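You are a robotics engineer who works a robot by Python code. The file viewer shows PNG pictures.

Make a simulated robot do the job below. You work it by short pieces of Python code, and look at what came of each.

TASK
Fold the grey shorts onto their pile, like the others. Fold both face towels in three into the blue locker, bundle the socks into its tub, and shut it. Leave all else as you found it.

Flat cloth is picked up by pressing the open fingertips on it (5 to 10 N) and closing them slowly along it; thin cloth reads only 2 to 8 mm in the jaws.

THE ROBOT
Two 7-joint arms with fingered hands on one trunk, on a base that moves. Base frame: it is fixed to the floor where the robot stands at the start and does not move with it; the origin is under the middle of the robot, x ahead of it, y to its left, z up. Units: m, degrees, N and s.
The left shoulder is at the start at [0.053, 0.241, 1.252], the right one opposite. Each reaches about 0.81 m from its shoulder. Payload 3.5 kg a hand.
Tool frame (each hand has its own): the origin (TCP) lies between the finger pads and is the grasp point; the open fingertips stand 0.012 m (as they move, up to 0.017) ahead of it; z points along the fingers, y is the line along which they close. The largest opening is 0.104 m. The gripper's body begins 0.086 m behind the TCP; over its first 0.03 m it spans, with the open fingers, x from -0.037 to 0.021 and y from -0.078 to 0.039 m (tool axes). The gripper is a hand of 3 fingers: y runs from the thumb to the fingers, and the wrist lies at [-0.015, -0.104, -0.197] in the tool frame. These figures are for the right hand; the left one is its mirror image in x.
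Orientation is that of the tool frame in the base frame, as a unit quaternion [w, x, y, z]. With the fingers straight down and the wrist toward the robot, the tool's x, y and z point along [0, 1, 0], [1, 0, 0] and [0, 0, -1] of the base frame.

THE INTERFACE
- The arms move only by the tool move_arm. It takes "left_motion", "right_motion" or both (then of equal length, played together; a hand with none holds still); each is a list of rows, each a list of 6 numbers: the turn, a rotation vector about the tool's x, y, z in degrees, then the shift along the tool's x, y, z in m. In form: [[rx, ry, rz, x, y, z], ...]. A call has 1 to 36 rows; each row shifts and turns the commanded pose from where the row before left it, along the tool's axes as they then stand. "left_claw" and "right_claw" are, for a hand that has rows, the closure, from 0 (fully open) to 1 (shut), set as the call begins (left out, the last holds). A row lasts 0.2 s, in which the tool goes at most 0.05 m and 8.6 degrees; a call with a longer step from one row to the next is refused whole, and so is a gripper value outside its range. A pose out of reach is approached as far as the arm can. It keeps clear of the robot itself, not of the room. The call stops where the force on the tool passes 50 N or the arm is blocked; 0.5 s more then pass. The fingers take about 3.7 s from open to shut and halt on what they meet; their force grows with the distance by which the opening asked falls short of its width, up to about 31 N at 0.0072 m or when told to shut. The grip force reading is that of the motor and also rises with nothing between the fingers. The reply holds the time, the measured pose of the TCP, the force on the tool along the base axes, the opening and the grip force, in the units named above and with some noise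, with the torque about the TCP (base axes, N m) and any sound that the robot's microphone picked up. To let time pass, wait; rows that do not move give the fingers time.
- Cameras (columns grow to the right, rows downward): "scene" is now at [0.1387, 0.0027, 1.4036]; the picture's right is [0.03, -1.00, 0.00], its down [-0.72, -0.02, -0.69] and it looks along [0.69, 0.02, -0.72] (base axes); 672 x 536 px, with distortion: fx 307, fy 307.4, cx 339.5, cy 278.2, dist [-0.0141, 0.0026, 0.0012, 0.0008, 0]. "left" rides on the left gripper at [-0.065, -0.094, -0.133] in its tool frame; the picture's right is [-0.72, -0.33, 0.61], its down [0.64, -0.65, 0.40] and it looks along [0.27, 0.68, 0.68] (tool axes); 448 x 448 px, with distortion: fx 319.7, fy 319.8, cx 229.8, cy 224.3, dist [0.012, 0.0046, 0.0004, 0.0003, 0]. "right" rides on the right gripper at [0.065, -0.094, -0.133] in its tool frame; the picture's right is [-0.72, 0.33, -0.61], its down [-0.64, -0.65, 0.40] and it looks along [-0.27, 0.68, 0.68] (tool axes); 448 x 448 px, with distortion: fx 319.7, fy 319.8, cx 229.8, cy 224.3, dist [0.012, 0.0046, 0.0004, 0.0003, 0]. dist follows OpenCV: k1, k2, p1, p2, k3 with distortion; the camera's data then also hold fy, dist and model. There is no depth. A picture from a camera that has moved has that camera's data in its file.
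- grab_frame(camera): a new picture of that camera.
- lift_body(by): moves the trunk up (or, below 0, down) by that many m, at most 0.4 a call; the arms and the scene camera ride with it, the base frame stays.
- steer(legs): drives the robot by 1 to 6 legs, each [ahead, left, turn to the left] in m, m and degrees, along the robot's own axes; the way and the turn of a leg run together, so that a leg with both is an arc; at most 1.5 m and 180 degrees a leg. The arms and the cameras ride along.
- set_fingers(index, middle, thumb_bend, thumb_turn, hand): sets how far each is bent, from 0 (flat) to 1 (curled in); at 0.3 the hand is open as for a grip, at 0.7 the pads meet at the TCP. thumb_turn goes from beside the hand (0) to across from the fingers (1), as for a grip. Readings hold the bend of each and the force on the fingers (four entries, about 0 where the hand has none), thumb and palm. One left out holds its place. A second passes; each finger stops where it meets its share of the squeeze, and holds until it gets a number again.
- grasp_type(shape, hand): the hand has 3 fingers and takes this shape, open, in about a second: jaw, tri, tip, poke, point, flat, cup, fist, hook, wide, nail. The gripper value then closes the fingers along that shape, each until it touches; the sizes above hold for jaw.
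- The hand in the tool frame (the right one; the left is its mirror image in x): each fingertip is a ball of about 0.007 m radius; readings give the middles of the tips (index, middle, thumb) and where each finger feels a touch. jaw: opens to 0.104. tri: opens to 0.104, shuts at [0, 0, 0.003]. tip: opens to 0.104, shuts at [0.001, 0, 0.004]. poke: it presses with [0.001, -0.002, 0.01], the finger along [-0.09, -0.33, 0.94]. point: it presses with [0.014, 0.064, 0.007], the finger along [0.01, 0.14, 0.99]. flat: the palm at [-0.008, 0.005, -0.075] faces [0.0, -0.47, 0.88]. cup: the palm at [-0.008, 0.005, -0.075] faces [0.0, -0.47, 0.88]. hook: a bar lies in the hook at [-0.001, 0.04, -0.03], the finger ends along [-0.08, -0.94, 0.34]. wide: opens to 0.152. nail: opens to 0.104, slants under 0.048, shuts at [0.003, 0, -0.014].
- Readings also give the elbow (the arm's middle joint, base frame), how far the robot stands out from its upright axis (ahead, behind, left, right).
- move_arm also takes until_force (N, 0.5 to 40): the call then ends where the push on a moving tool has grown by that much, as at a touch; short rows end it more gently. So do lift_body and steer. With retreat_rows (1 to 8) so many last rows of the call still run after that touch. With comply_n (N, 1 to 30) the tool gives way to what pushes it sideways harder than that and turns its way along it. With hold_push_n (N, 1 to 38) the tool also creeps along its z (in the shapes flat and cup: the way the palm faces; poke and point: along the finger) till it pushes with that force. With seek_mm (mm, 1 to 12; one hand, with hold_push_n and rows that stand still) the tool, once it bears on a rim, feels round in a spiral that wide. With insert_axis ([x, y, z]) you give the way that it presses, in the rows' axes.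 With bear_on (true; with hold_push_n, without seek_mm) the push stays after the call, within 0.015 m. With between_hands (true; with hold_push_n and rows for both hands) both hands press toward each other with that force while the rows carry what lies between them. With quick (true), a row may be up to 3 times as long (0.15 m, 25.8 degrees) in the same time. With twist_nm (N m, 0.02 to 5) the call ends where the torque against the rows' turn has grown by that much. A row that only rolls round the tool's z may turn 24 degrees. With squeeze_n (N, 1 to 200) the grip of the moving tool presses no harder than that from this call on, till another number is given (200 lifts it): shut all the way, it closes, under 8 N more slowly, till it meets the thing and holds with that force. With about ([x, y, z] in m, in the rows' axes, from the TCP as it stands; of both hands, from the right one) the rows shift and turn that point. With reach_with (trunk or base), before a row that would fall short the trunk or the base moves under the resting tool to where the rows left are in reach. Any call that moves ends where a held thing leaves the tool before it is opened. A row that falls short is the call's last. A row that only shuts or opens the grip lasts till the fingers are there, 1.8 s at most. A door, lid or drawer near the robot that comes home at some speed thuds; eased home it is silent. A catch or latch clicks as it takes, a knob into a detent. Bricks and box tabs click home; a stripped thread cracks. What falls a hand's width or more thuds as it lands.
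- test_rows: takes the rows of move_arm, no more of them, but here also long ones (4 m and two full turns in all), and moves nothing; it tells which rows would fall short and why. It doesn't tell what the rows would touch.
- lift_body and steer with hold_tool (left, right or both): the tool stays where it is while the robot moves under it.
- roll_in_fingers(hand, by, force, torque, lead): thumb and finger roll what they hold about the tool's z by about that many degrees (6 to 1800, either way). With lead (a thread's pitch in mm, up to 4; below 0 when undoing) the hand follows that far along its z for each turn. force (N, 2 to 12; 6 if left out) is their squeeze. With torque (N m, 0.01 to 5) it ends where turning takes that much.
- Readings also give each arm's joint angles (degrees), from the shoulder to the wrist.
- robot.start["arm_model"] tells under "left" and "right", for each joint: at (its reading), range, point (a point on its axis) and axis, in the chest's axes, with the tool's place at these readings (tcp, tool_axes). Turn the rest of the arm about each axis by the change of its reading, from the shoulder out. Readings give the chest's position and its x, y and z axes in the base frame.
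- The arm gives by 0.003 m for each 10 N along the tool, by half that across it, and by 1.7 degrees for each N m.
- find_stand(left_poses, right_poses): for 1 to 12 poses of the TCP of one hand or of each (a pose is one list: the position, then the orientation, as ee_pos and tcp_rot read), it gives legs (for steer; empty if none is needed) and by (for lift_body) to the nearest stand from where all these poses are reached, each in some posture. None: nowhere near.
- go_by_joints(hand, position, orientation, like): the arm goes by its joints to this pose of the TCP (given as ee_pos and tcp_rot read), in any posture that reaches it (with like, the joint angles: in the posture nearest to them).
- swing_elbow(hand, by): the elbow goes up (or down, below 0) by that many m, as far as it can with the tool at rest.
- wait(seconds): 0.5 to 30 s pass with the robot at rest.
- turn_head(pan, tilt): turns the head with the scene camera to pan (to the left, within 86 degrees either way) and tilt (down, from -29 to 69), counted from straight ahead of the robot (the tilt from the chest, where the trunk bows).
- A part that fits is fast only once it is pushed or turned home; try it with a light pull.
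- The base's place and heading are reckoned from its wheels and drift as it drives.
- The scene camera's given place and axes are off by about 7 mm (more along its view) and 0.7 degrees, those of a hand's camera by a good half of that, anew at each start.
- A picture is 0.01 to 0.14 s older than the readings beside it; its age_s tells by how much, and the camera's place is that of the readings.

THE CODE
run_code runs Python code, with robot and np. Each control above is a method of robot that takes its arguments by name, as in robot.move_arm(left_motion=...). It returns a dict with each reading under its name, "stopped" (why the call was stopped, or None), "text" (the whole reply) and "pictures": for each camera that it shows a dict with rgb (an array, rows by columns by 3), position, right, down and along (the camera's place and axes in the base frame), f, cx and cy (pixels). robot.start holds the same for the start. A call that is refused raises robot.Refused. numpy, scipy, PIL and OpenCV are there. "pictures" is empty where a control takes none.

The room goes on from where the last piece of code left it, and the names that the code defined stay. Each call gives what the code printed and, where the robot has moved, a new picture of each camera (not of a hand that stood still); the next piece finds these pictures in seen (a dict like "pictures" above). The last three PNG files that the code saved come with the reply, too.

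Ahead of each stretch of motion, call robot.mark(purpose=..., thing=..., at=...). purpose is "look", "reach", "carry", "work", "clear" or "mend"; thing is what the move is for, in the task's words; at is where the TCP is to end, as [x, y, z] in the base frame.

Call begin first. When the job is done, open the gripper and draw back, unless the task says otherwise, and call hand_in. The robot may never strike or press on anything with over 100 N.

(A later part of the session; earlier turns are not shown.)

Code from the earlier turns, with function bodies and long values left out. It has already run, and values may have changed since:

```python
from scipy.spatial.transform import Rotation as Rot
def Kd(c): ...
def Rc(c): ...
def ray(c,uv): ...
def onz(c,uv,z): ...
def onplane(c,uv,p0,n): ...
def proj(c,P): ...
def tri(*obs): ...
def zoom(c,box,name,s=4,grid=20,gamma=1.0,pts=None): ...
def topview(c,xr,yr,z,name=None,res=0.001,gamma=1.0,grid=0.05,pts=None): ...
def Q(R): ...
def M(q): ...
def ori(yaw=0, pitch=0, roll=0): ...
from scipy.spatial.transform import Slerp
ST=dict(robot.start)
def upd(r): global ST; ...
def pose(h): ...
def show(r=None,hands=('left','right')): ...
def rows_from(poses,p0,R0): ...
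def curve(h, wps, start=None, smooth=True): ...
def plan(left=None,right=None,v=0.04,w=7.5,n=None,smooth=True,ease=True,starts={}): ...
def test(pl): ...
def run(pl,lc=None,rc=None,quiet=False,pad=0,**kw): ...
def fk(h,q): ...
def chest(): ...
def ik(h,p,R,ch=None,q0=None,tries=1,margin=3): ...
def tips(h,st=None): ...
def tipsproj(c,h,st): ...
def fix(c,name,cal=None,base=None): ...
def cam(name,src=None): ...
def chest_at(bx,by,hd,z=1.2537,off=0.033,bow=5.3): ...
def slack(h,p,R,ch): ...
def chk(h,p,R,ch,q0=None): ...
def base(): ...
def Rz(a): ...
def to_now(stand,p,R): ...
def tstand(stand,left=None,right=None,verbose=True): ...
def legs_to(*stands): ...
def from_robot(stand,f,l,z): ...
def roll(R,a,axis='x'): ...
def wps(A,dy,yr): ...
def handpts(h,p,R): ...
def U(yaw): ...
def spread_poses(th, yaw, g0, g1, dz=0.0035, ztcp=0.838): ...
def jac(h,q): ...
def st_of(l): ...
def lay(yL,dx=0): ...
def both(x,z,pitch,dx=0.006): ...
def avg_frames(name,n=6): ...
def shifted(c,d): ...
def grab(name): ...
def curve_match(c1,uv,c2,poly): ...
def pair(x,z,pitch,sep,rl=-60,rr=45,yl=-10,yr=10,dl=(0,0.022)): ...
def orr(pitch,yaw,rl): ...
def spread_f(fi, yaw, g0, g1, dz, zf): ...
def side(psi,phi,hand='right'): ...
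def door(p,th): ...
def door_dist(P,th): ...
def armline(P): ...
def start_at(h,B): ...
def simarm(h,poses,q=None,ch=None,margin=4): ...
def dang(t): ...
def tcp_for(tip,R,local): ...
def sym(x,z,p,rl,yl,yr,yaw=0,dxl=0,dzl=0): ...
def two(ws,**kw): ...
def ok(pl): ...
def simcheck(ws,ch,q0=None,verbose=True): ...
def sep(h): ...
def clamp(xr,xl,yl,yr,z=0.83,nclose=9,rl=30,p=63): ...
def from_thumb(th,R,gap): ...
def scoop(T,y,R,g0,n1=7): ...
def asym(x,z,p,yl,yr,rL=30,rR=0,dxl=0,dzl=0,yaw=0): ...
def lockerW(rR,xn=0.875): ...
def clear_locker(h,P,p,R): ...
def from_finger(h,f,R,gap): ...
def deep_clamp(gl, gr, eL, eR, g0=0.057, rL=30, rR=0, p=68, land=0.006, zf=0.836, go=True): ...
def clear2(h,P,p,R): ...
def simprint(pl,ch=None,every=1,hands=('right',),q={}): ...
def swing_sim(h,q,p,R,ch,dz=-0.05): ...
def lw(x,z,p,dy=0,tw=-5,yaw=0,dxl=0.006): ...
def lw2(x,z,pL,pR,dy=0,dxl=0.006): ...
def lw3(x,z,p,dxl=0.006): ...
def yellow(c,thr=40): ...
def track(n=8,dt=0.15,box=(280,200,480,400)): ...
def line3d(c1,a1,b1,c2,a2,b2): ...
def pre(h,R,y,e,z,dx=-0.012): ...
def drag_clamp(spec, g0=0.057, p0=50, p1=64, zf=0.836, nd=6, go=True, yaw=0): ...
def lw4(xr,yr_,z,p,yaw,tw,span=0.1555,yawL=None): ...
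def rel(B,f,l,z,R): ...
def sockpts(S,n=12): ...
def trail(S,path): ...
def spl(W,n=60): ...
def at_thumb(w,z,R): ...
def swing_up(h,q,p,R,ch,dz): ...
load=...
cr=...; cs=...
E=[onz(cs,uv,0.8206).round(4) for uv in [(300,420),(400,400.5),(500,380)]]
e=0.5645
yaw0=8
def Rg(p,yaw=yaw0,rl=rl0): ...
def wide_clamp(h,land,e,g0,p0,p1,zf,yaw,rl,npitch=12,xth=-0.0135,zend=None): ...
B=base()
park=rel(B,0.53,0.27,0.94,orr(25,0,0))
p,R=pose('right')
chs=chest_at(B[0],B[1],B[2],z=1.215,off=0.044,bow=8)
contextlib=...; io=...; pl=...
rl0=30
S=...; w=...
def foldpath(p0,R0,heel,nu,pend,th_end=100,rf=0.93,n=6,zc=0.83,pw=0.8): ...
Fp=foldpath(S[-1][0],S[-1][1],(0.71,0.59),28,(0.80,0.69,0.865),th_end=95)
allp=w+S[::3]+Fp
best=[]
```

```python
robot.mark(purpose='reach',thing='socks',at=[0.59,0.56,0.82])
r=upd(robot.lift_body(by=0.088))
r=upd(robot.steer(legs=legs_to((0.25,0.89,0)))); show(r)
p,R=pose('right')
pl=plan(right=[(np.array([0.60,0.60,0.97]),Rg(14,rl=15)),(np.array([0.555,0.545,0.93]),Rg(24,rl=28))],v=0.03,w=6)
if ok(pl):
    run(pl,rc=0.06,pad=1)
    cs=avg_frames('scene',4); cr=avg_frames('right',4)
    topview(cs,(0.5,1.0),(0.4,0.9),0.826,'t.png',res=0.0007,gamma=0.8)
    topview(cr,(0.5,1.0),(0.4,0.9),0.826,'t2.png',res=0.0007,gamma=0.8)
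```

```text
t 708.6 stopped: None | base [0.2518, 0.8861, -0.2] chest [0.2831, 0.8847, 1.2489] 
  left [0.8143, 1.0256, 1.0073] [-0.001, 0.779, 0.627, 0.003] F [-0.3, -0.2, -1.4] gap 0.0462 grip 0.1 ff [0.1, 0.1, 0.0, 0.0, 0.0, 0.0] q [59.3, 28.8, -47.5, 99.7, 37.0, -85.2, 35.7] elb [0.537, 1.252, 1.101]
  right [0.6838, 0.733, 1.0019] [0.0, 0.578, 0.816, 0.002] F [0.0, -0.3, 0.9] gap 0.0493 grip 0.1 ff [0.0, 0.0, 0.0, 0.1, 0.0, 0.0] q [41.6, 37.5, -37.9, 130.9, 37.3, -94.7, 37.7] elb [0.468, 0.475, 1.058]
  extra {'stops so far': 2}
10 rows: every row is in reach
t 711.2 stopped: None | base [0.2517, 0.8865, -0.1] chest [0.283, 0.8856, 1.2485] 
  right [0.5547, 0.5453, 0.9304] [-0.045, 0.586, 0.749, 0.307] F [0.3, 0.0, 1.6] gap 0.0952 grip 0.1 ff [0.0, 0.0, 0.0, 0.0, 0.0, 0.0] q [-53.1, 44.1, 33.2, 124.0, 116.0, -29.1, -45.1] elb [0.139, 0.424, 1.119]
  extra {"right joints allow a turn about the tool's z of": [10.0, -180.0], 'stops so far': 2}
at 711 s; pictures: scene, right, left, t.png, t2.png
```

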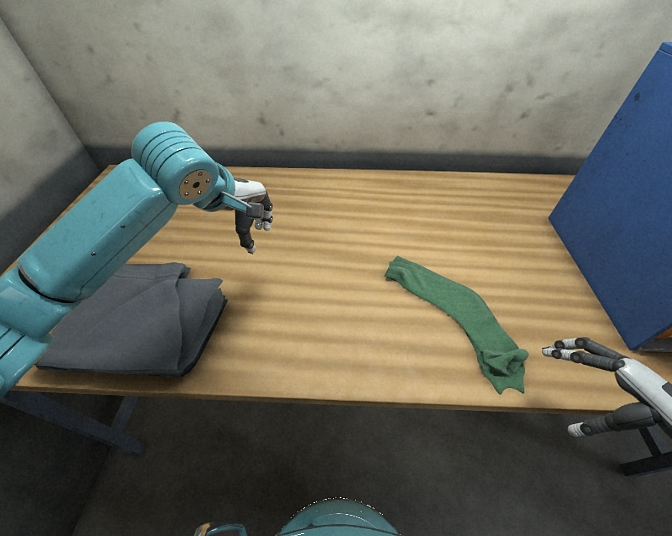

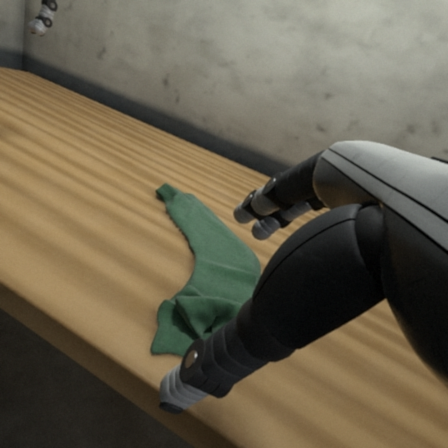

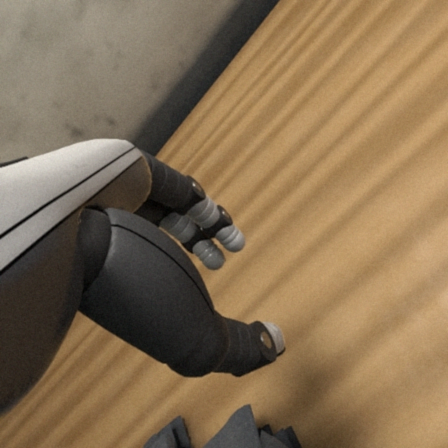

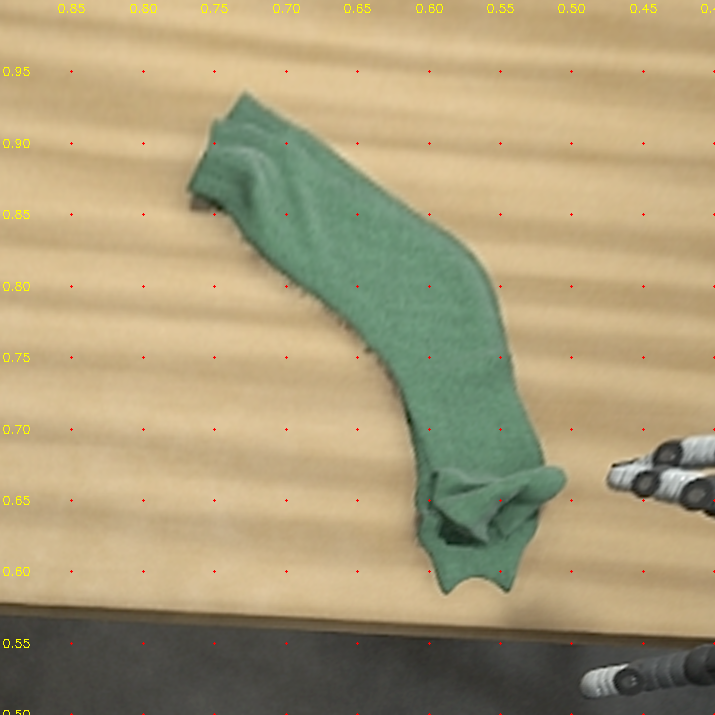

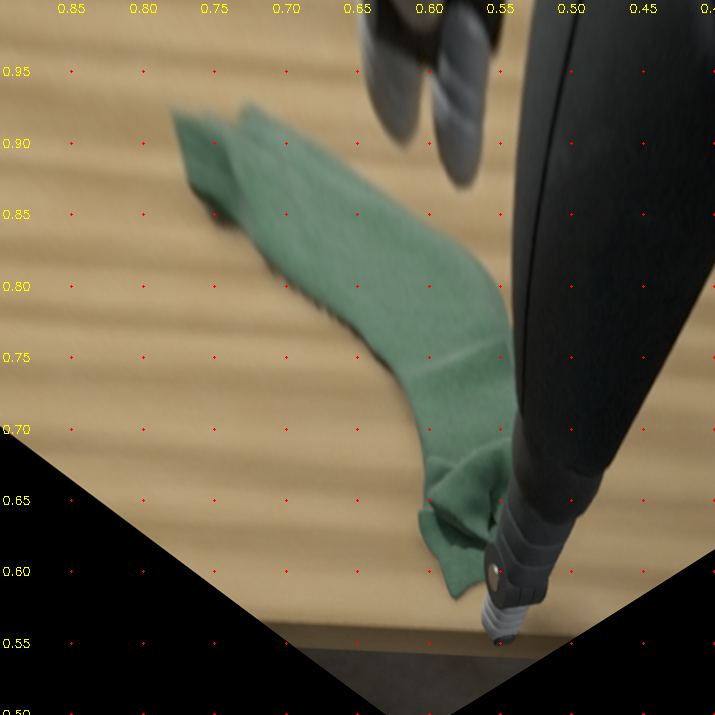

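```python
e=0.5625
w,S=wide_clamp('right',(0.642,0.568),e,0.095,28,62,0.833,yaw0,30,npitch=15)
Fp=foldpath(S[-1][0],S[-1][1],(0.71,0.59),28,(0.80,0.69,0.865),th_end=95)
pl=plan(right=w+S[2::3]+[S[-1]]+Fp,v=0.025,w=7)
ok(pl); _=simprint(pl,every=2)
p,R=pose('right')
q=swing_sim('right',ST['right_joint angles'],p,R,chest()); print(q.round())
_=simprint(pl,every=2,q={'right':q})
```

```text
land thumb [0.543 0.556 0.787]
1 finger [0.643 0.561 0.833] thumb [0.549 0.556 0.786]
3 finger [0.63  0.559 0.833] thumb [0.549 0.556 0.785]
5 finger [0.617 0.557 0.833] thumb [0.549 0.556 0.786]
7 finger [0.605 0.555 0.833] thumb [0.549 0.556 0.789]
9 finger [0.594 0.554 0.833] thumb [0.549 0.556 0.793]
11 finger [0.584 0.552 0.833] thumb [0.549 0.556 0.798]
13 finger [0.575 0.551 0.833] thumb [0.549 0.556 0.805]
15 finger [0.568 0.55  0.833] thumb [0.549 0.556 0.813]
17 finger [0.563 0.549 0.833] thumb [0.549 0.556 0.823]
28 rows: every row is in reach
right 0 [0.556 0.548 0.919] elb [0.14  0.431 1.107] wr [0.408 0.42  1.027] clr [0.682 9.    9.   ] [-50.  43.  30. 122. 117. -30. -48.]
right 2 [0.567 0.557 0.873] elb [0.154 0.457 1.061] wr [0.416 0.424 0.97 ] clr [0.684 9.    9.   ] [-40.  36.  22. 112. 119. -35. -60.]
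right 4 [0.588 0.56  0.829] elb [0.181 0.473 1.029] wr [0.436 0.426 0.924] clr [0.684 9.    9.   ] [-30.  33.  15. 102. 119. -37. -66.]
right 6 [0.582 0.56  0.814] elb [0.182 0.517 1.   ] wr [0.417 0.424 0.88 ] clr [0.684 9.    9.   ] [-26.  23.  20.  92. 126. -49. -84.]
right 8 [0.564 0.557 0.818] elb [0.187 0.549 0.983] wr [0.388 0.419 0.839] clr [0.683 9.    9.   ] [ -23.   16.   25.   83.  134.  -65. -101.]
right 10 [0.551 0.555 0.834] elb [0.191 0.56  0.978] wr [0.374 0.417 0.823] clr [0.683 9.    9.   ] [ -22.   14.   28.   78.  139.  -75. -110.]
right 12 [0.563 0.562 0.875] elb [0.149 0.534 1.01 ] wr [0.39  0.426 0.916] clr [0.689 9.    9.   ] [-33.  19.  27. 103. 130. -53. -91.]
right 14 [0.585 0.574 0.914] elb [0.152 0.455 1.064] wr [0.425 0.445 1.002] clr [0.704 9.    9.   ] [-40.  37.  23. 120. 116. -31. -64.]
right 16 [0.618 0.592 0.944] elb [0.23  0.368 1.148] wr [0.477 0.473 1.071] clr [ 0.651  0.816 -0.278] [-44.  65.  20. 129.  72. -15.  -0.]
right 18 [0.658 0.613 0.961] elb [0.301 0.365 1.131] wr [0.542 0.507 1.12 ] clr [ 0.64   0.805 -0.317] [ -9.  68.  -1. 129.  60. -39.  22.]
right 20 [0.7   0.636 0.96 ] elb [0.382 0.399 1.088] wr [0.613 0.546 1.146] clr [ 0.664  0.81  -0.338] [ 24.  56. -22. 120.  59. -64.  23.]
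right 22 [0.741 0.658 0.947] elb [0.456 0.447 1.076] wr [0.687 0.585 1.152] clr [ 0.703  0.803 -0.372] [ 41.  44. -33. 105.  57. -79.  22.]
right 24 [0.774 0.676 0.917] elb [0.508 0.498 1.079] wr [0.753 0.621 1.133] clr [ 0.747  0.806 -0.403] [ 52.  33. -41.  85.  54. -85.  18.]
right 26 [0.796 0.688 0.876] elb [0.547 0.555 1.092] wr [0.81  0.651 1.097] clr [ 0.799  0.834 -0.429] [ 59.  21. -46.  61.  52. -86.  11.]
right 27 [0.8   0.69  0.865] elb [0.556 0.571 1.098] wr [0.822 0.657 1.085] clr [ 0.814  0.846 -0.435] [ 61.  18. -48.  54.  51. -85.   9.]
[-11.   0.  55. 124.  79. -91. -36.]
right 0 [0.556 0.548 0.919] elb [0.234 0.627 0.952] wr [0.408 0.42  1.027] clr [0.682 9.    9.   ] [-11.  -1.  54. 122.  79. -90. -39.]
right 2 [0.567 0.557 0.873] elb [0.241 0.642 0.95 ] wr [0.416 0.424 0.97 ] clr [0.684 9.    9.   ] [ -9.  -4.  52. 112.  79. -87. -51.]
right 4 [0.588 0.56  0.829] elb [0.259 0.642 0.947] wr [0.436 0.426 0.924] clr [0.684 9.    9.   ] [ -6.  -4.  50. 102.  77. -84. -59.]
right 6 [0.582 0.56  0.814] elb [0.26  0.646 0.947] wr [0.417 0.424 0.88 ] clr [0.684 9.    9.   ] [ -6.  -4.  53.  92.  87. -85. -73.]
right 8 [0.564 0.557 0.818] elb [0.26  0.644 0.947] wr [0.388 0.419 0.839] clr [0.683 9.    9.   ] [ -5.  -4.  58.  83.  99. -92. -88.]
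right 10 [0.551 0.555 0.834] elb [0.262 0.642 0.946] wr [0.374 0.417 0.823] clr [0.683 9.    9.   ] [ -5.  -4.  60.  78. 106. -98. -95.]
right 12 [0.563 0.562 0.875] elb [0.242 0.661 0.95 ] wr [0.39  0.426 0.916] clr [0.689 9.    9.   ] [ -9.  -8.  57. 103.  95. -89. -76.]
right 14 [0.585 0.574 0.914] elb [0.245 0.652 0.949] wr [0.425 0.445 1.002] clr [0.704 9.    9.   ] [ -9.  -6.  51. 120.  80. -86. -55.]
right 16 [0.618 0.592 0.944] elb [0.281 0.627 0.945] wr [0.477 0.473 1.071] clr [ 0.726  0.816 -0.278] [ -3.  -0.  41. 129.  63. -89. -35.]
right 18 [0.658 0.613 0.961] elb [0.342 0.603 0.949] wr [0.542 0.507 1.12 ] clr [ 0.753  0.805 -0.317] [  8.   5.  28. 129.  47. -97. -20.]
right 20 [0.7   0.636 0.96 ] elb [0.405 0.595 0.966] wr [0.613 0.546 1.146] clr [ 0.782  0.81  -0.338] [  20.    8.   15.  120.   35. -103.  -12.]
right 22 [0.741 0.658 0.947] elb [0.459 0.601 0.991] wr [0.687 0.585 1.152] clr [ 0.819  0.823 -0.372] [  31.    8.    4.  105.   26. -106.   -8.]
right 24 [0.774 0.676 0.917] elb [0.498 0.613 1.018] wr [0.753 0.621 1.133] clr [ 0.85   0.856 -0.403] [  41.    6.   -3.   85.   20. -104.   -7.]
right 26 [0.796 0.688 0.876] elb [0.534 0.63  1.052] wr [0.81  0.651 1.097] clr [ 0.87   0.877 -0.429] [ 50.   3.  -8.  61.  16. -98.  -7.]
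right 27 [0.8   0.69  0.865] elb [0.543 0.635 1.063] wr [0.822 0.657 1.085] clr [ 0.875  0.883 -0.435] [ 53.   3.  -9.  54.  15. -95.  -7.]
at 711 s; pictures: scene
```

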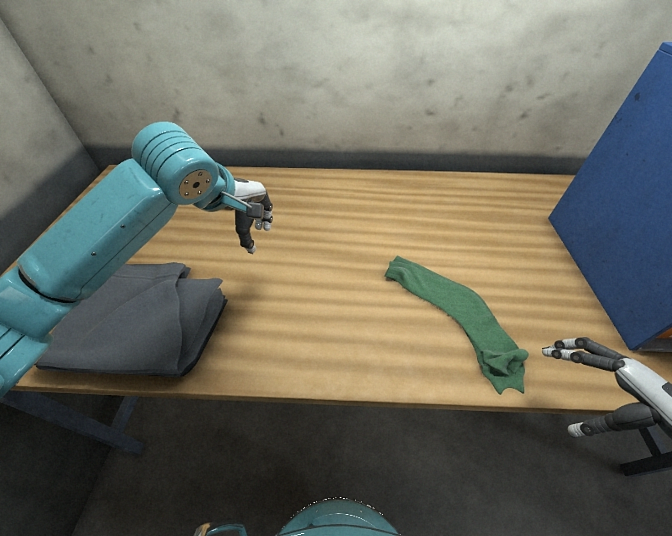

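```python
F0={h:(np.array(ST[h+'_force']),np.array(ST[h+'_torque'])) for h in ('left','right')}
pl=plan(right=w,v=0.018,w=6)
run(pl,pad=2); load('right'); print(tips('right').round(3))
cs=avg_frames('scene',2); zoom(cs,(440,310,620,450),'s.png',5,gamma=0.8)
```

```text
t 714.1 stopped: None | base [0.2517, 0.8865, -0.1] chest [0.283, 0.8856, 1.2486] 
  right [0.5897, 0.56, 0.815] [-0.036, 0.567, 0.749, 0.342] F [0.1, 0.5, 2.7] gap 0.0955 grip 0.1 ff [0.0, 0.0, 0.0, 0.0, 0.0, 0.1] q [-27.7, 31.8, 14.5, 98.0, 118.7, -39.3, -68.3] elb [0.187, 0.48, 1.02]
  extra {'left_mean force': [-0.02, 0.38, -1.49], 'right_mean force': [0.2, 0.26, 2.81], "right joints allow a turn about the tool's z of": [60.0, -150.0], 'stops so far': 2}
right Fz 1.1 load centre x,y (tool) [-0.1847 -0.0727] tips z [0.8405 0.834  0.7861]
[[0.638 0.574 0.84 ]
 [0.643 0.561 0.834]
 [0.541 0.554 0.786]]
at 714 s; pictures: scene, right, s.png
```

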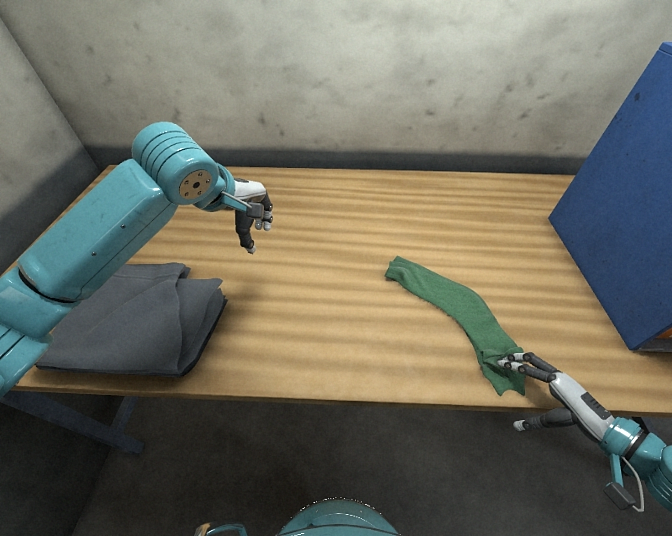

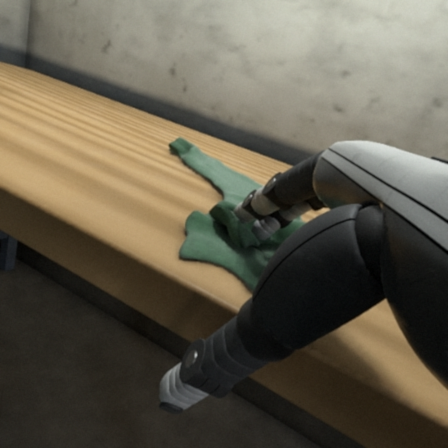

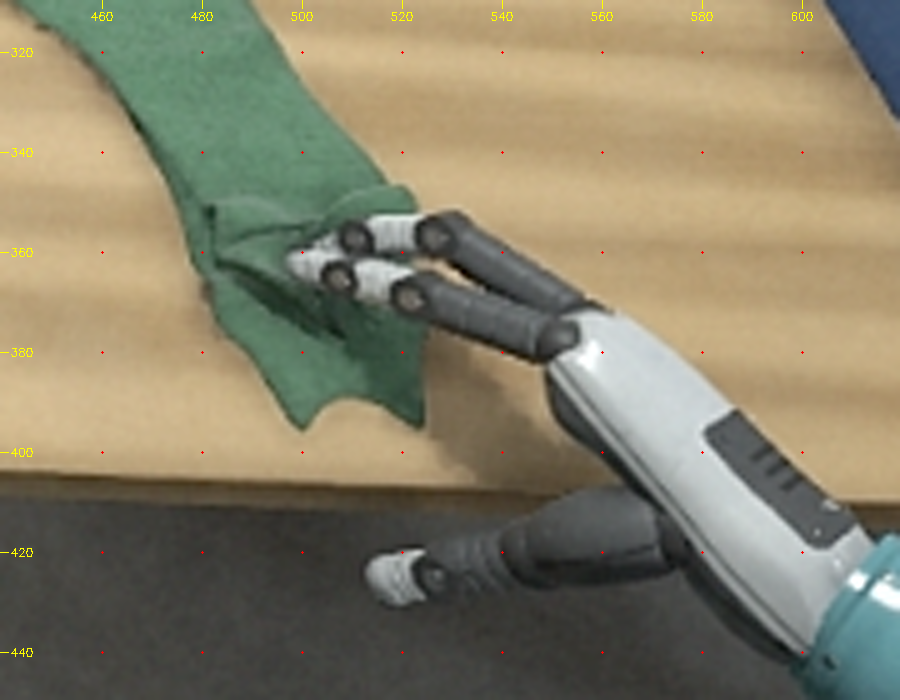

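```python
with contextlib.redirect_stdout(io.StringIO()): w2,S=wide_clamp('right',(0.642,0.568),e,0.095,28,62,0.8305,yaw0,30,npitch=15)
pl={'right':(rows_from(S,*pose('right')),S)}
run(pl,rc=1,pad=3); print(sep('right'),ST['right_fingertips'],tips('right').round(3))
cs=avg_frames('scene',3); cr=avg_frames('right',3)
zoom(cs,(440,330,620,470),'s.png',5,gamma=0.8); zoom(cr,(80,150,340,400),'r.png',3,gamma=0.55)
topview(cs,(0.5,1.0),(0.4,0.9),0.826,'t.png',res=0.0007,gamma=0.8)
```

```text
t 718.6 stopped: None | base [0.2517, 0.8865, -0.1] chest [0.2826, 0.8861, 1.2493] 
  right [0.5506, 0.5564, 0.8301] [0.159, 0.443, 0.713, 0.52] F [2.0, 1.3, 8.7] gap 0.0 grip 31.1 ff [0.0, 0.0, 0.0, 0.2, 0.1, 0.1] q [-20.7, 13.4, 28.2, 75.6, 138.7, -77.3, -110.8] elb [0.197, 0.562, 0.976]
  extra {'left_mean force': [0.06, 0.39, -1.57], 'right_mean force': [1.78, 0.41, 5.8], "right joints allow a turn about the tool's z of": [140.0, -90.0], 'stops so far': 2}
[0.0165 0.0195] [[0.0063, 0.0048, 0.0035], [-0.0139, 0.0054, 0.0042], [-0.0016, -0.0097, 0.0038]] [[0.552 0.564 0.834]
 [0.564 0.548 0.83 ]
 [0.55  0.557 0.82 ]]
at 719 s; pictures: scene, right, s.png, r.png, t.png
```

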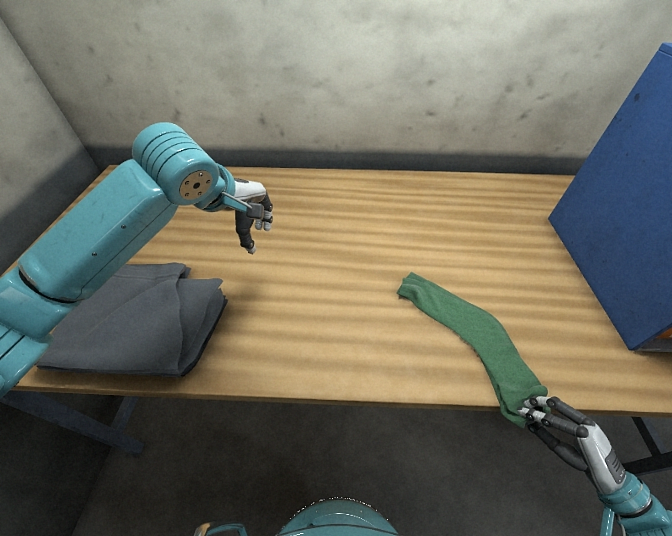

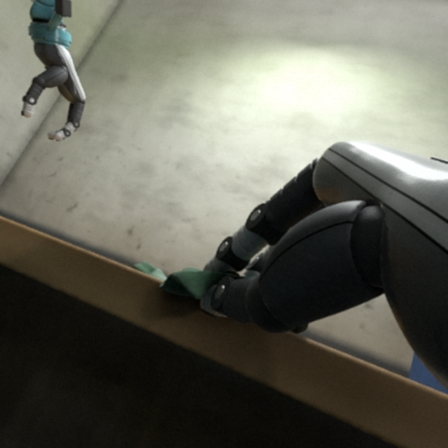

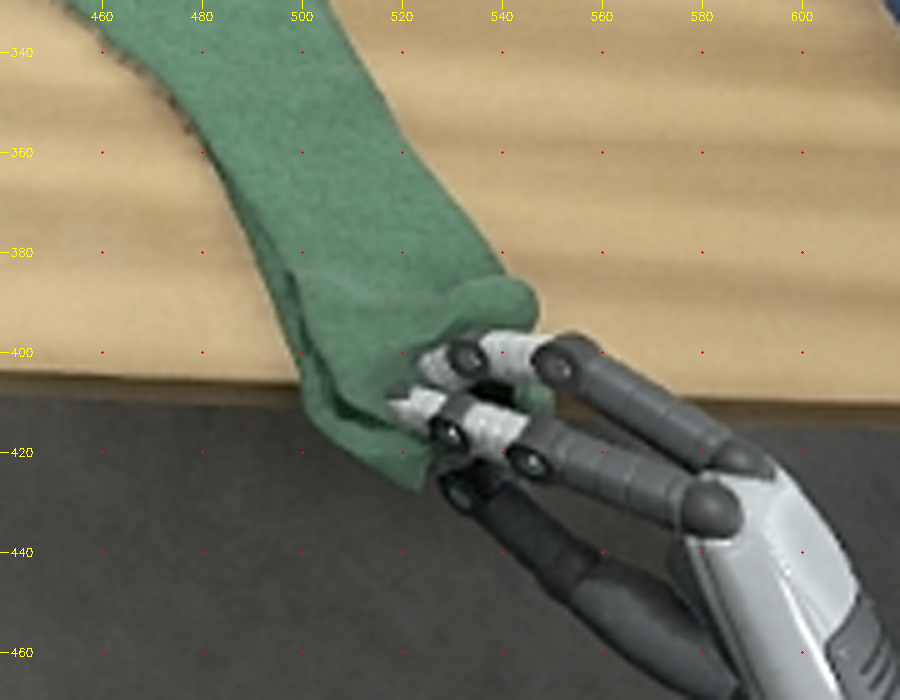

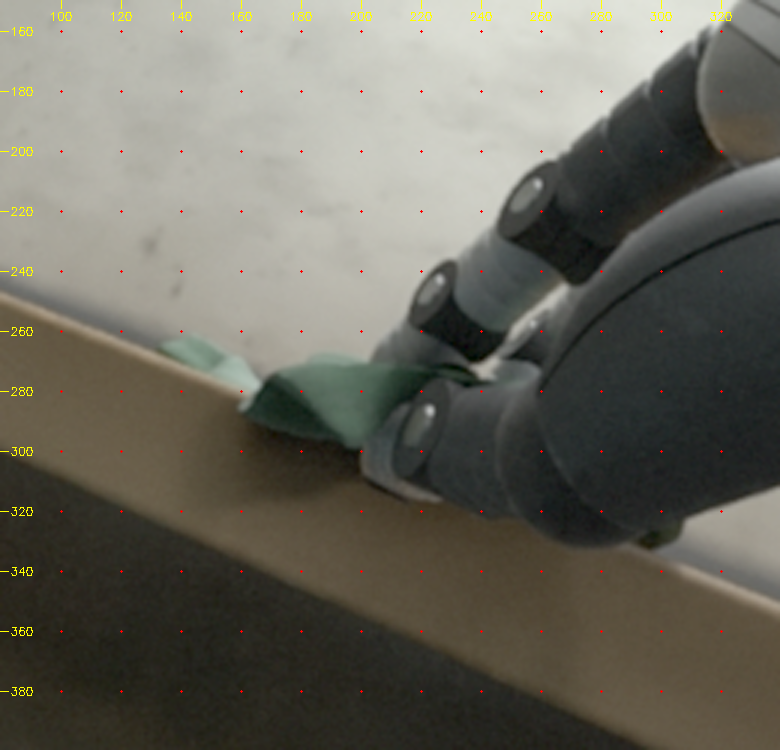

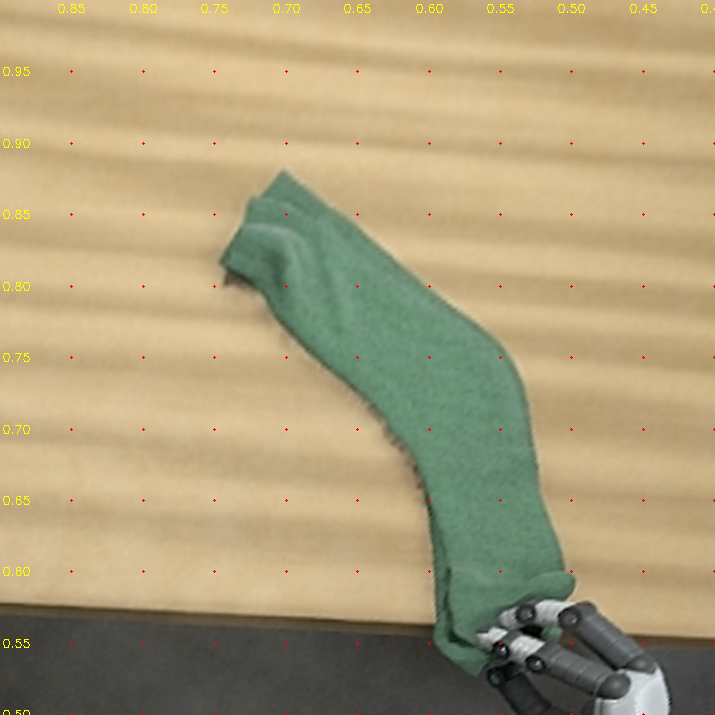

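```python
p,R=pose('right')
Fp=foldpath(p,R,(0.72,0.581),28,(0.818,0.689,0.868),th_end=97,rf=0.92,n=7)
for f in Fp: print(f[0].round(3),round(slack('right',*f,chest()),3))
pl=plan(right=Fp,v=0.02,w=6)
if ok(pl):
    robot.mark(purpose='work',thing='socks',at=Fp[-1][0].tolist())
    run(pl,pad=2); print(sep('right'),tips('right').round(3))
    cs=avg_frames('scene',3); cr=avg_frames('right',3)
    zoom(cs,(370,220,560,390),'s.png',5,gamma=0.8)
    topview(cs,(0.55,1.0),(0.4,0.9),0.832,'t.png',res=0.0007,gamma=0.8)
```

```text
[0.57  0.566 0.891] 0.377
[0.606 0.583 0.936] 0.311
[0.653 0.607 0.963] 0.303
[0.704 0.632 0.968] 0.346
[0.752 0.657 0.952] 0.416
[0.792 0.676 0.918] 0.494
[0.818 0.689 0.868] 0.568
22 rows: every row is in reach
t 723.6 stopped: None | base [0.2517, 0.8865, -0.1] chest [0.2829, 0.8854, 1.249] 
  right [0.8184, 0.6881, 0.8663] [-0.211, 0.578, 0.763, -0.198] F [-0.6, 0.4, 0.7] gap 0.0 grip 31.7 ff [0.1, 0.0, 0.0, 0.0, 0.0, 0.0] q [67.6, 12.0, -49.0, 36.7, 52.4, -82.5, 1.5] elb [0.576, 0.603, 1.124]
  extra {'left_mean force': [-0.1, -0.13, -1.87], 'right_mean force': [-0.15, 0.53, 0.45], "right joints allow a turn about the tool's z of": [50.0, -10.0], 'stops so far': 2}
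[0.0159 0.0176] [[0.817 0.695 0.861]
 [0.821 0.677 0.861]
 [0.807 0.685 0.869]]
at 724 s; pictures: scene, right, s.png, t.png
```

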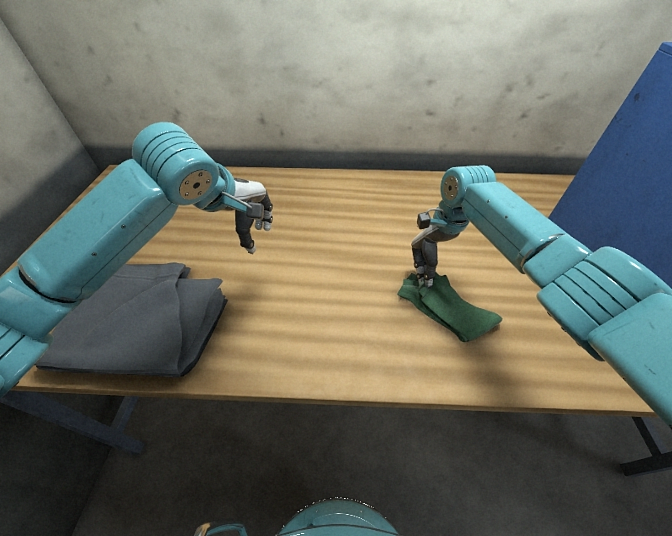

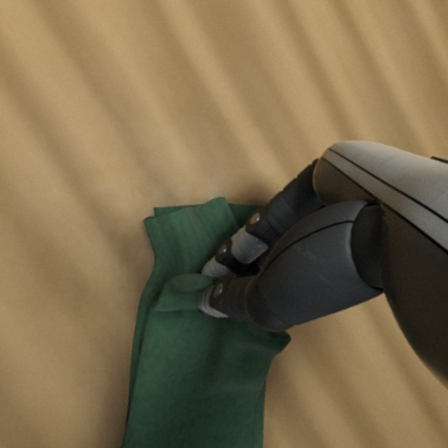

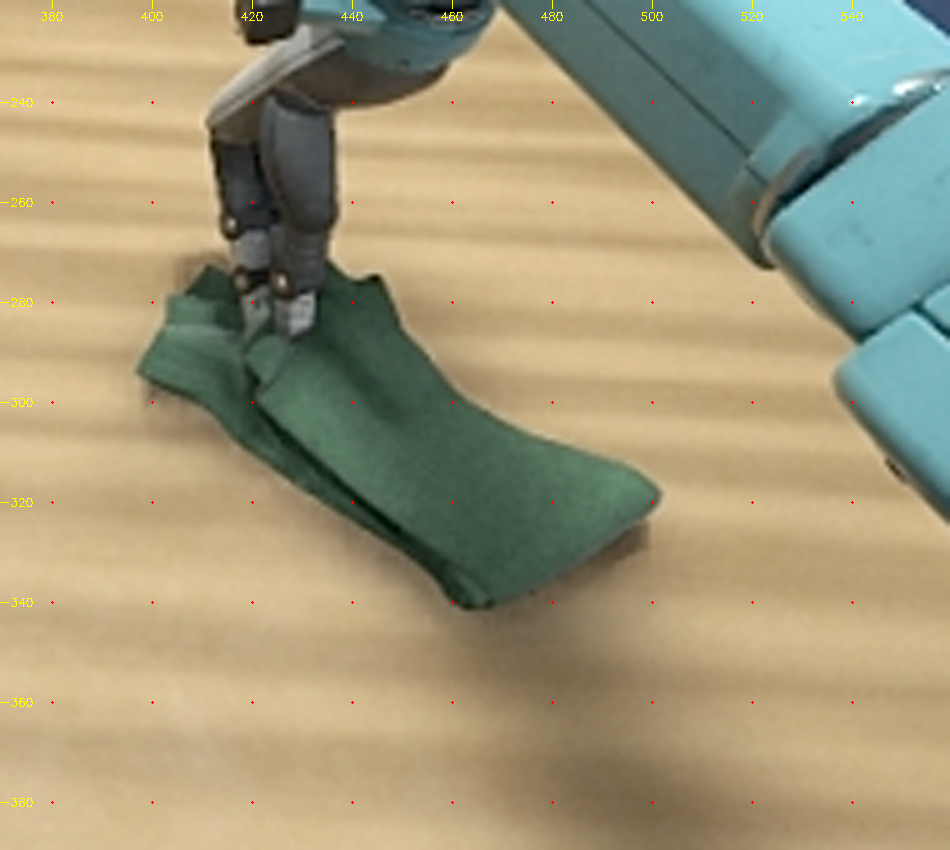

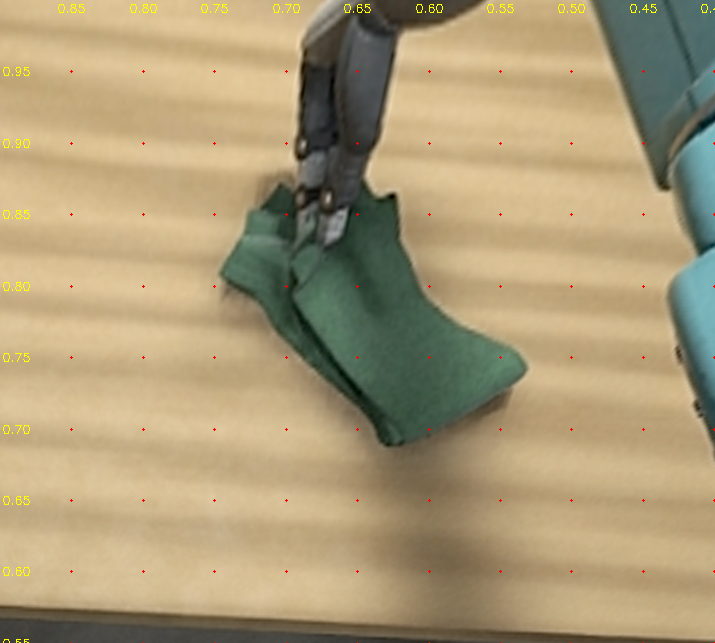

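```python
p,R=pose('right')
robot.mark(purpose='clear',thing='socks',at=[0.83,0.68,0.92])
pl=plan(right=[(p+[0.001,0.003,0.006],R)],n=5,ease=False)
run(pl,rc=0.07,quiet=True)
Rl=Rz(12)@orr(-4,0,30)
W=[(p+[0.012,-0.004,0.035],R),(p+[0.005,-0.025,0.075],Slerp([0,1],Rot.from_matrix([R,Rl]))(0.3).as_matrix()),(np.array([0.69,0.585,0.915]),Rl)]
pl=plan(right=W,v=0.02,w=6)
if ok(pl):
    run(pl,pad=1)
    cs=avg_frames('scene',3); cr=avg_frames('right',3)
    topview(cs,(0.55,1.0),(0.4,0.9),0.832,'t.png',res=0.0007,gamma=0.8)
    topview(cr,(0.55,1.0),(0.4,0.9),0.832,'t2.png',res=0.0007,gamma=0.8)
```

```text
14 rows: every row is in reach
t 728.1 stopped: None | base [0.2517, 0.8865, -0.1] chest [0.283, 0.8856, 1.2487] 
  right [0.6899, 0.5863, 0.9164] [-0.222, 0.617, 0.743, 0.134] F [-0.4, 0.4, 1.8] gap 0.0969 grip 0.1 ff [0.0, 0.0, 0.0, 0.0, 0.0, 0.0] q [13.2, 58.9, -14.4, 103.9, 81.9, -55.8, 11.8] elb [0.351, 0.39, 1.09]
  extra {"right joints allow a turn about the tool's z of": [180.0, -110.0], 'stops so far': 2}
at 728 s; pictures: scene, right, t.png, t2.png
```

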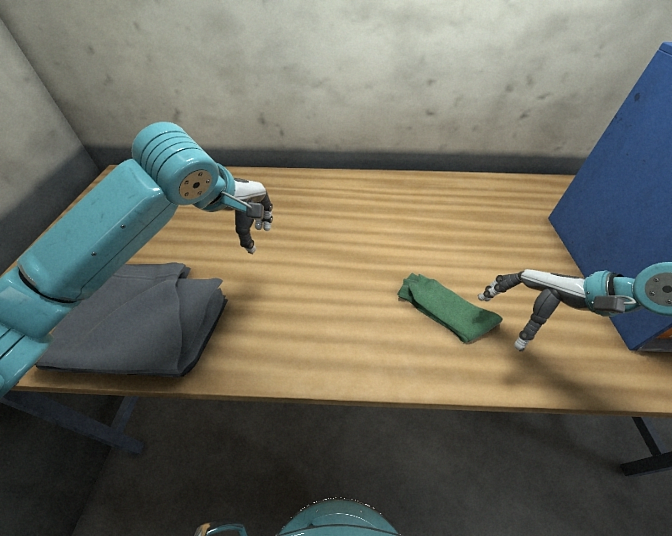

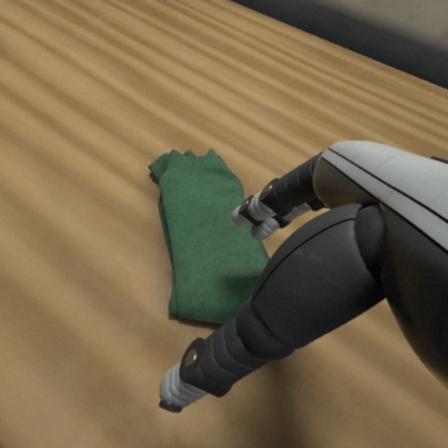

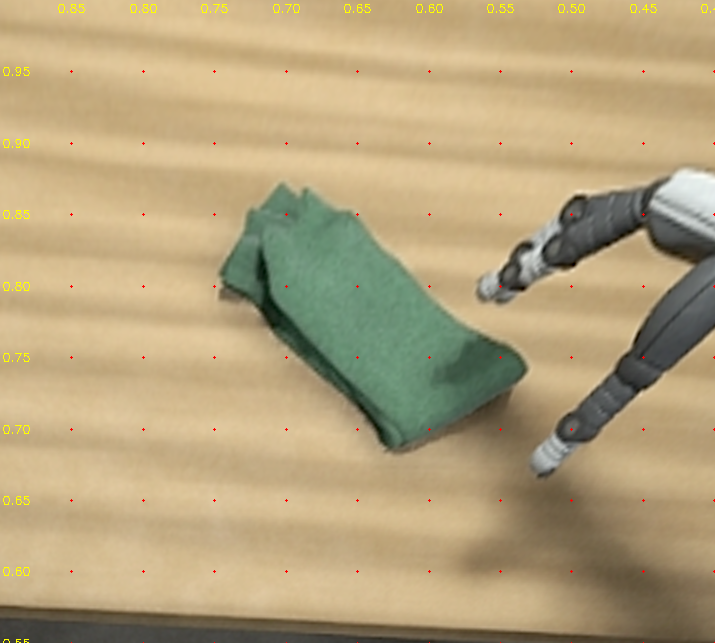

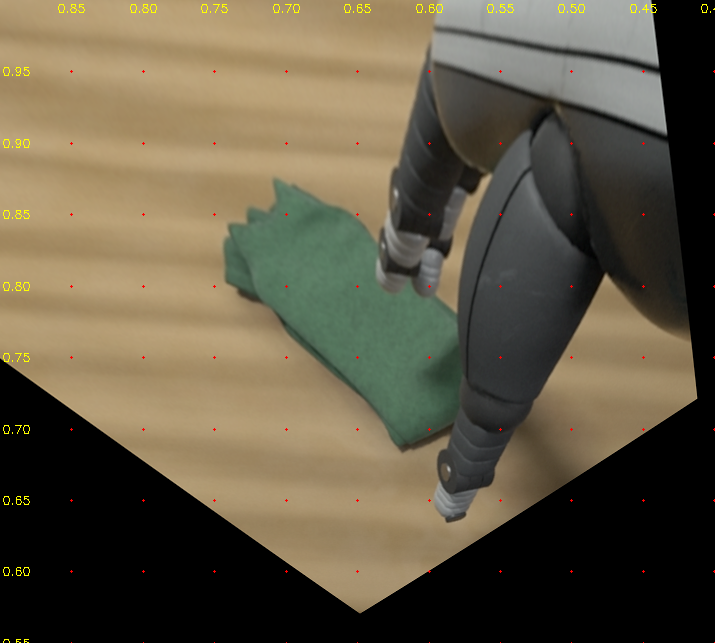

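```python
g0=0.097; yawc=8
def FP(x,y,z,p,g,yaw=yawc,rl=30):
    R=Rz(yaw)@orr(p,0,rl); lat=Rz(yaw)@[0,(orr(p,0,rl)@[-0.011,0,0.004])[1],0]
    return (from_finger('right',np.array([x,y,z])+lat,R,g),R)
F0={h:(np.array(ST[h+'_force']),np.array(ST[h+'_torque'])) for h in ('left','right')}
robot.mark(purpose='reach',thing='socks',at=[0.55,0.59,0.83])
pl=plan(right=[FP(0.738,0.609,0.86,-5,g0),FP(0.738,0.609,0.832,-5,g0)],v=0.016)
if ok(pl):
    run(pl,pad=2); load('right'); print(tips('right').round(3))
```

```text
6 rows: every row is in reach
t 729.8 stopped: None | base [0.2517, 0.8865, -0.1] chest [0.2826, 0.8857, 1.2488] 
  right [0.6844, 0.6014, 0.8466] [-0.22, 0.641, 0.722, 0.142] F [-0.6, -0.1, 6.3] gap 0.0966 grip 0.0 ff [0.1, 0.0, 0.0, 0.0, 0.0, 0.0] q [9.1, 52.6, -18.3, 99.7, 74.0, -47.9, 12.2] elb [0.341, 0.411, 1.059]
  extra {'left_mean force': [-0.06, -0.24, -1.58], 'right_mean force': [-0.72, -0.15, 5.56], "right joints allow a turn about the tool's z of": [190.0, -100.0], 'stops so far': 2}
right Fz 4.5 load centre x,y (tool) [-0.0181  0.0414] tips z [0.8421 0.833  0.8484]
[[0.735 0.616 0.842]
 [0.739 0.602 0.833]
 [0.629 0.595 0.848]]
at 730 s; pictures: scene, right
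```

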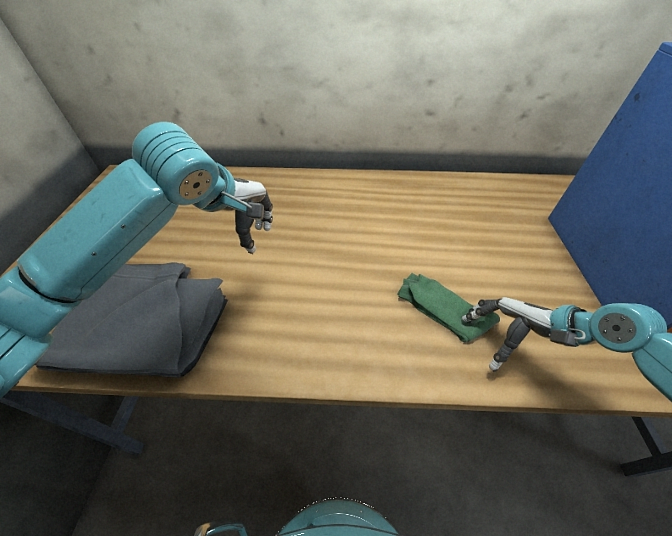

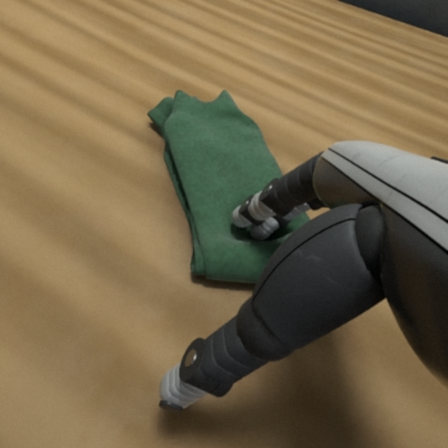

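```python
zf=0.8328
W=[FP(0.70,0.604,zf,-5,g0),FP(0.664,0.599,zf,-2,g0),FP(0.652,0.597,zf,14,g0),FP(0.644,0.596,zf,29,g0)]
pl=plan(right=W,v=0.016,w=5)
if ok(pl):
    run(pl,pad=1); load('right'); print(tips('right').round(3))
    cs=avg_frames('scene',3); topview(cs,(0.5,0.9),(0.4,0.8),0.832,'t.png',res=0.0006,gamma=0.8)
```

```text
12 rows: every row is in reach
t 732.6 stopped: None | base [0.2517, 0.8865, -0.1] chest [0.2828, 0.8858, 1.2487] 
  right [0.5902, 0.5889, 0.8136] [-0.032, 0.566, 0.747, 0.347] F [1.2, 0.7, 5.3] gap 0.0969 grip 0.1 ff [0.0, 0.0, 0.0, 0.0, 0.0, 0.0] q [-27.8, 28.8, 12.3, 101.0, 115.3, -36.6, -67.6] elb [0.182, 0.495, 1.013]
  extra {"right joints allow a turn about the tool's z of": [20.0, -160.0], 'stops so far': 2}
right Fz 3.5 load centre x,y (tool) [ 0.0016 -0.0743] tips z [0.8389 0.8326 0.7845]
[[0.636 0.602 0.839]
 [0.644 0.589 0.833]
 [0.543 0.584 0.784]]
at 733 s; pictures: scene, right, t.png
```

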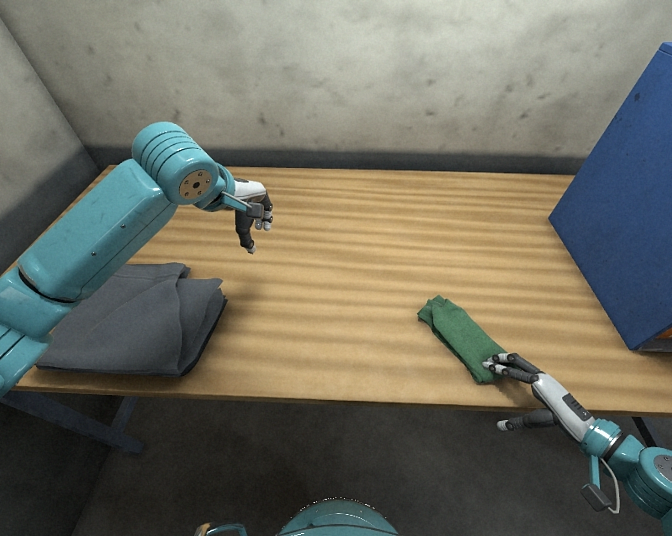

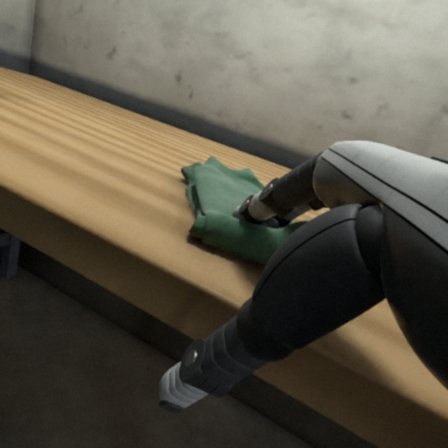

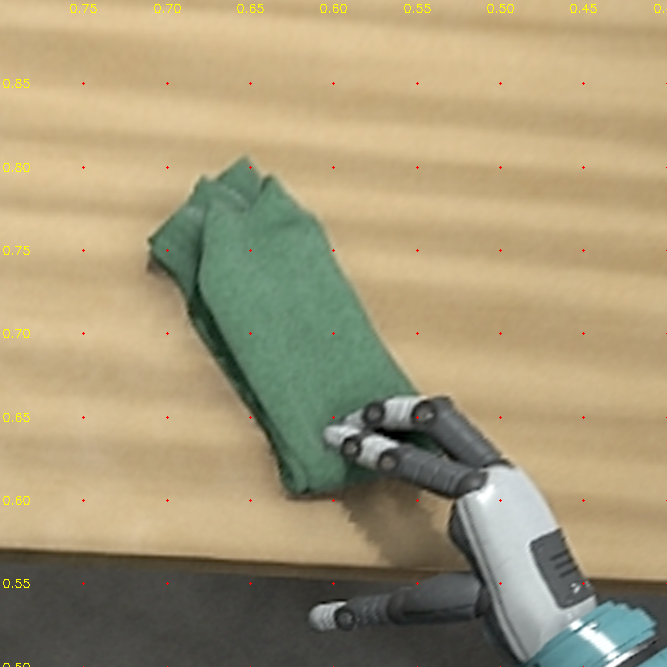

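```python
e=0.5635
with contextlib.redirect_stdout(io.StringIO()): w2,S=wide_clamp('right',(0.644,0.596),e,0.097,29,62,0.8328,yawc,30,npitch=15,xth=-0.015)
pl={'right':(rows_from(S,*pose('right')),S)}
run(pl,rc=1,pad=3); print(sep('right'),ST['right_fingertips'],tips('right').round(3))
cs=avg_frames('scene',3); cr=avg_frames('right',3)
zoom(cr,(80,150,340,400),'r.png',3,gamma=0.55)
topview(cs,(0.45,0.85),(0.4,0.8),0.832,'t.png',res=0.0006,gamma=0.8)
```

```text
t 737.2 stopped: None | base [0.2517, 0.8865, -0.1] chest [0.2827, 0.8857, 1.2494] 
  right [0.5499, 0.5824, 0.8301] [0.16, 0.442, 0.713, 0.52] F [0.8, -0.1, 5.6] gap 0.0342 grip 0.1 ff [0.0, 0.0, 0.0, 0.0, 0.0, 0.0] q [-22.3, 10.4, 26.8, 79.8, 137.3, -74.8, -111.6] elb [0.187, 0.578, 0.9749]
  extra {'left_mean force': [0.08, -0.31, -1.53], 'right_mean force': [1.01, 0.1, 5.44], "right joints allow a turn about the tool's z of": [120.0, -100.0], 'stops so far': 2}
[0.0728 0.0277] [[0.0057, 0.0568, 0.0024], [-0.0111, 0.0089, 0.0046], [0.0012, -0.0159, 0.0033]] [[0.575 0.592 0.881]
 [0.563 0.577 0.834]
 [0.544 0.584 0.815]]
at 738 s; pictures: scene, right, r.png, t.png
```

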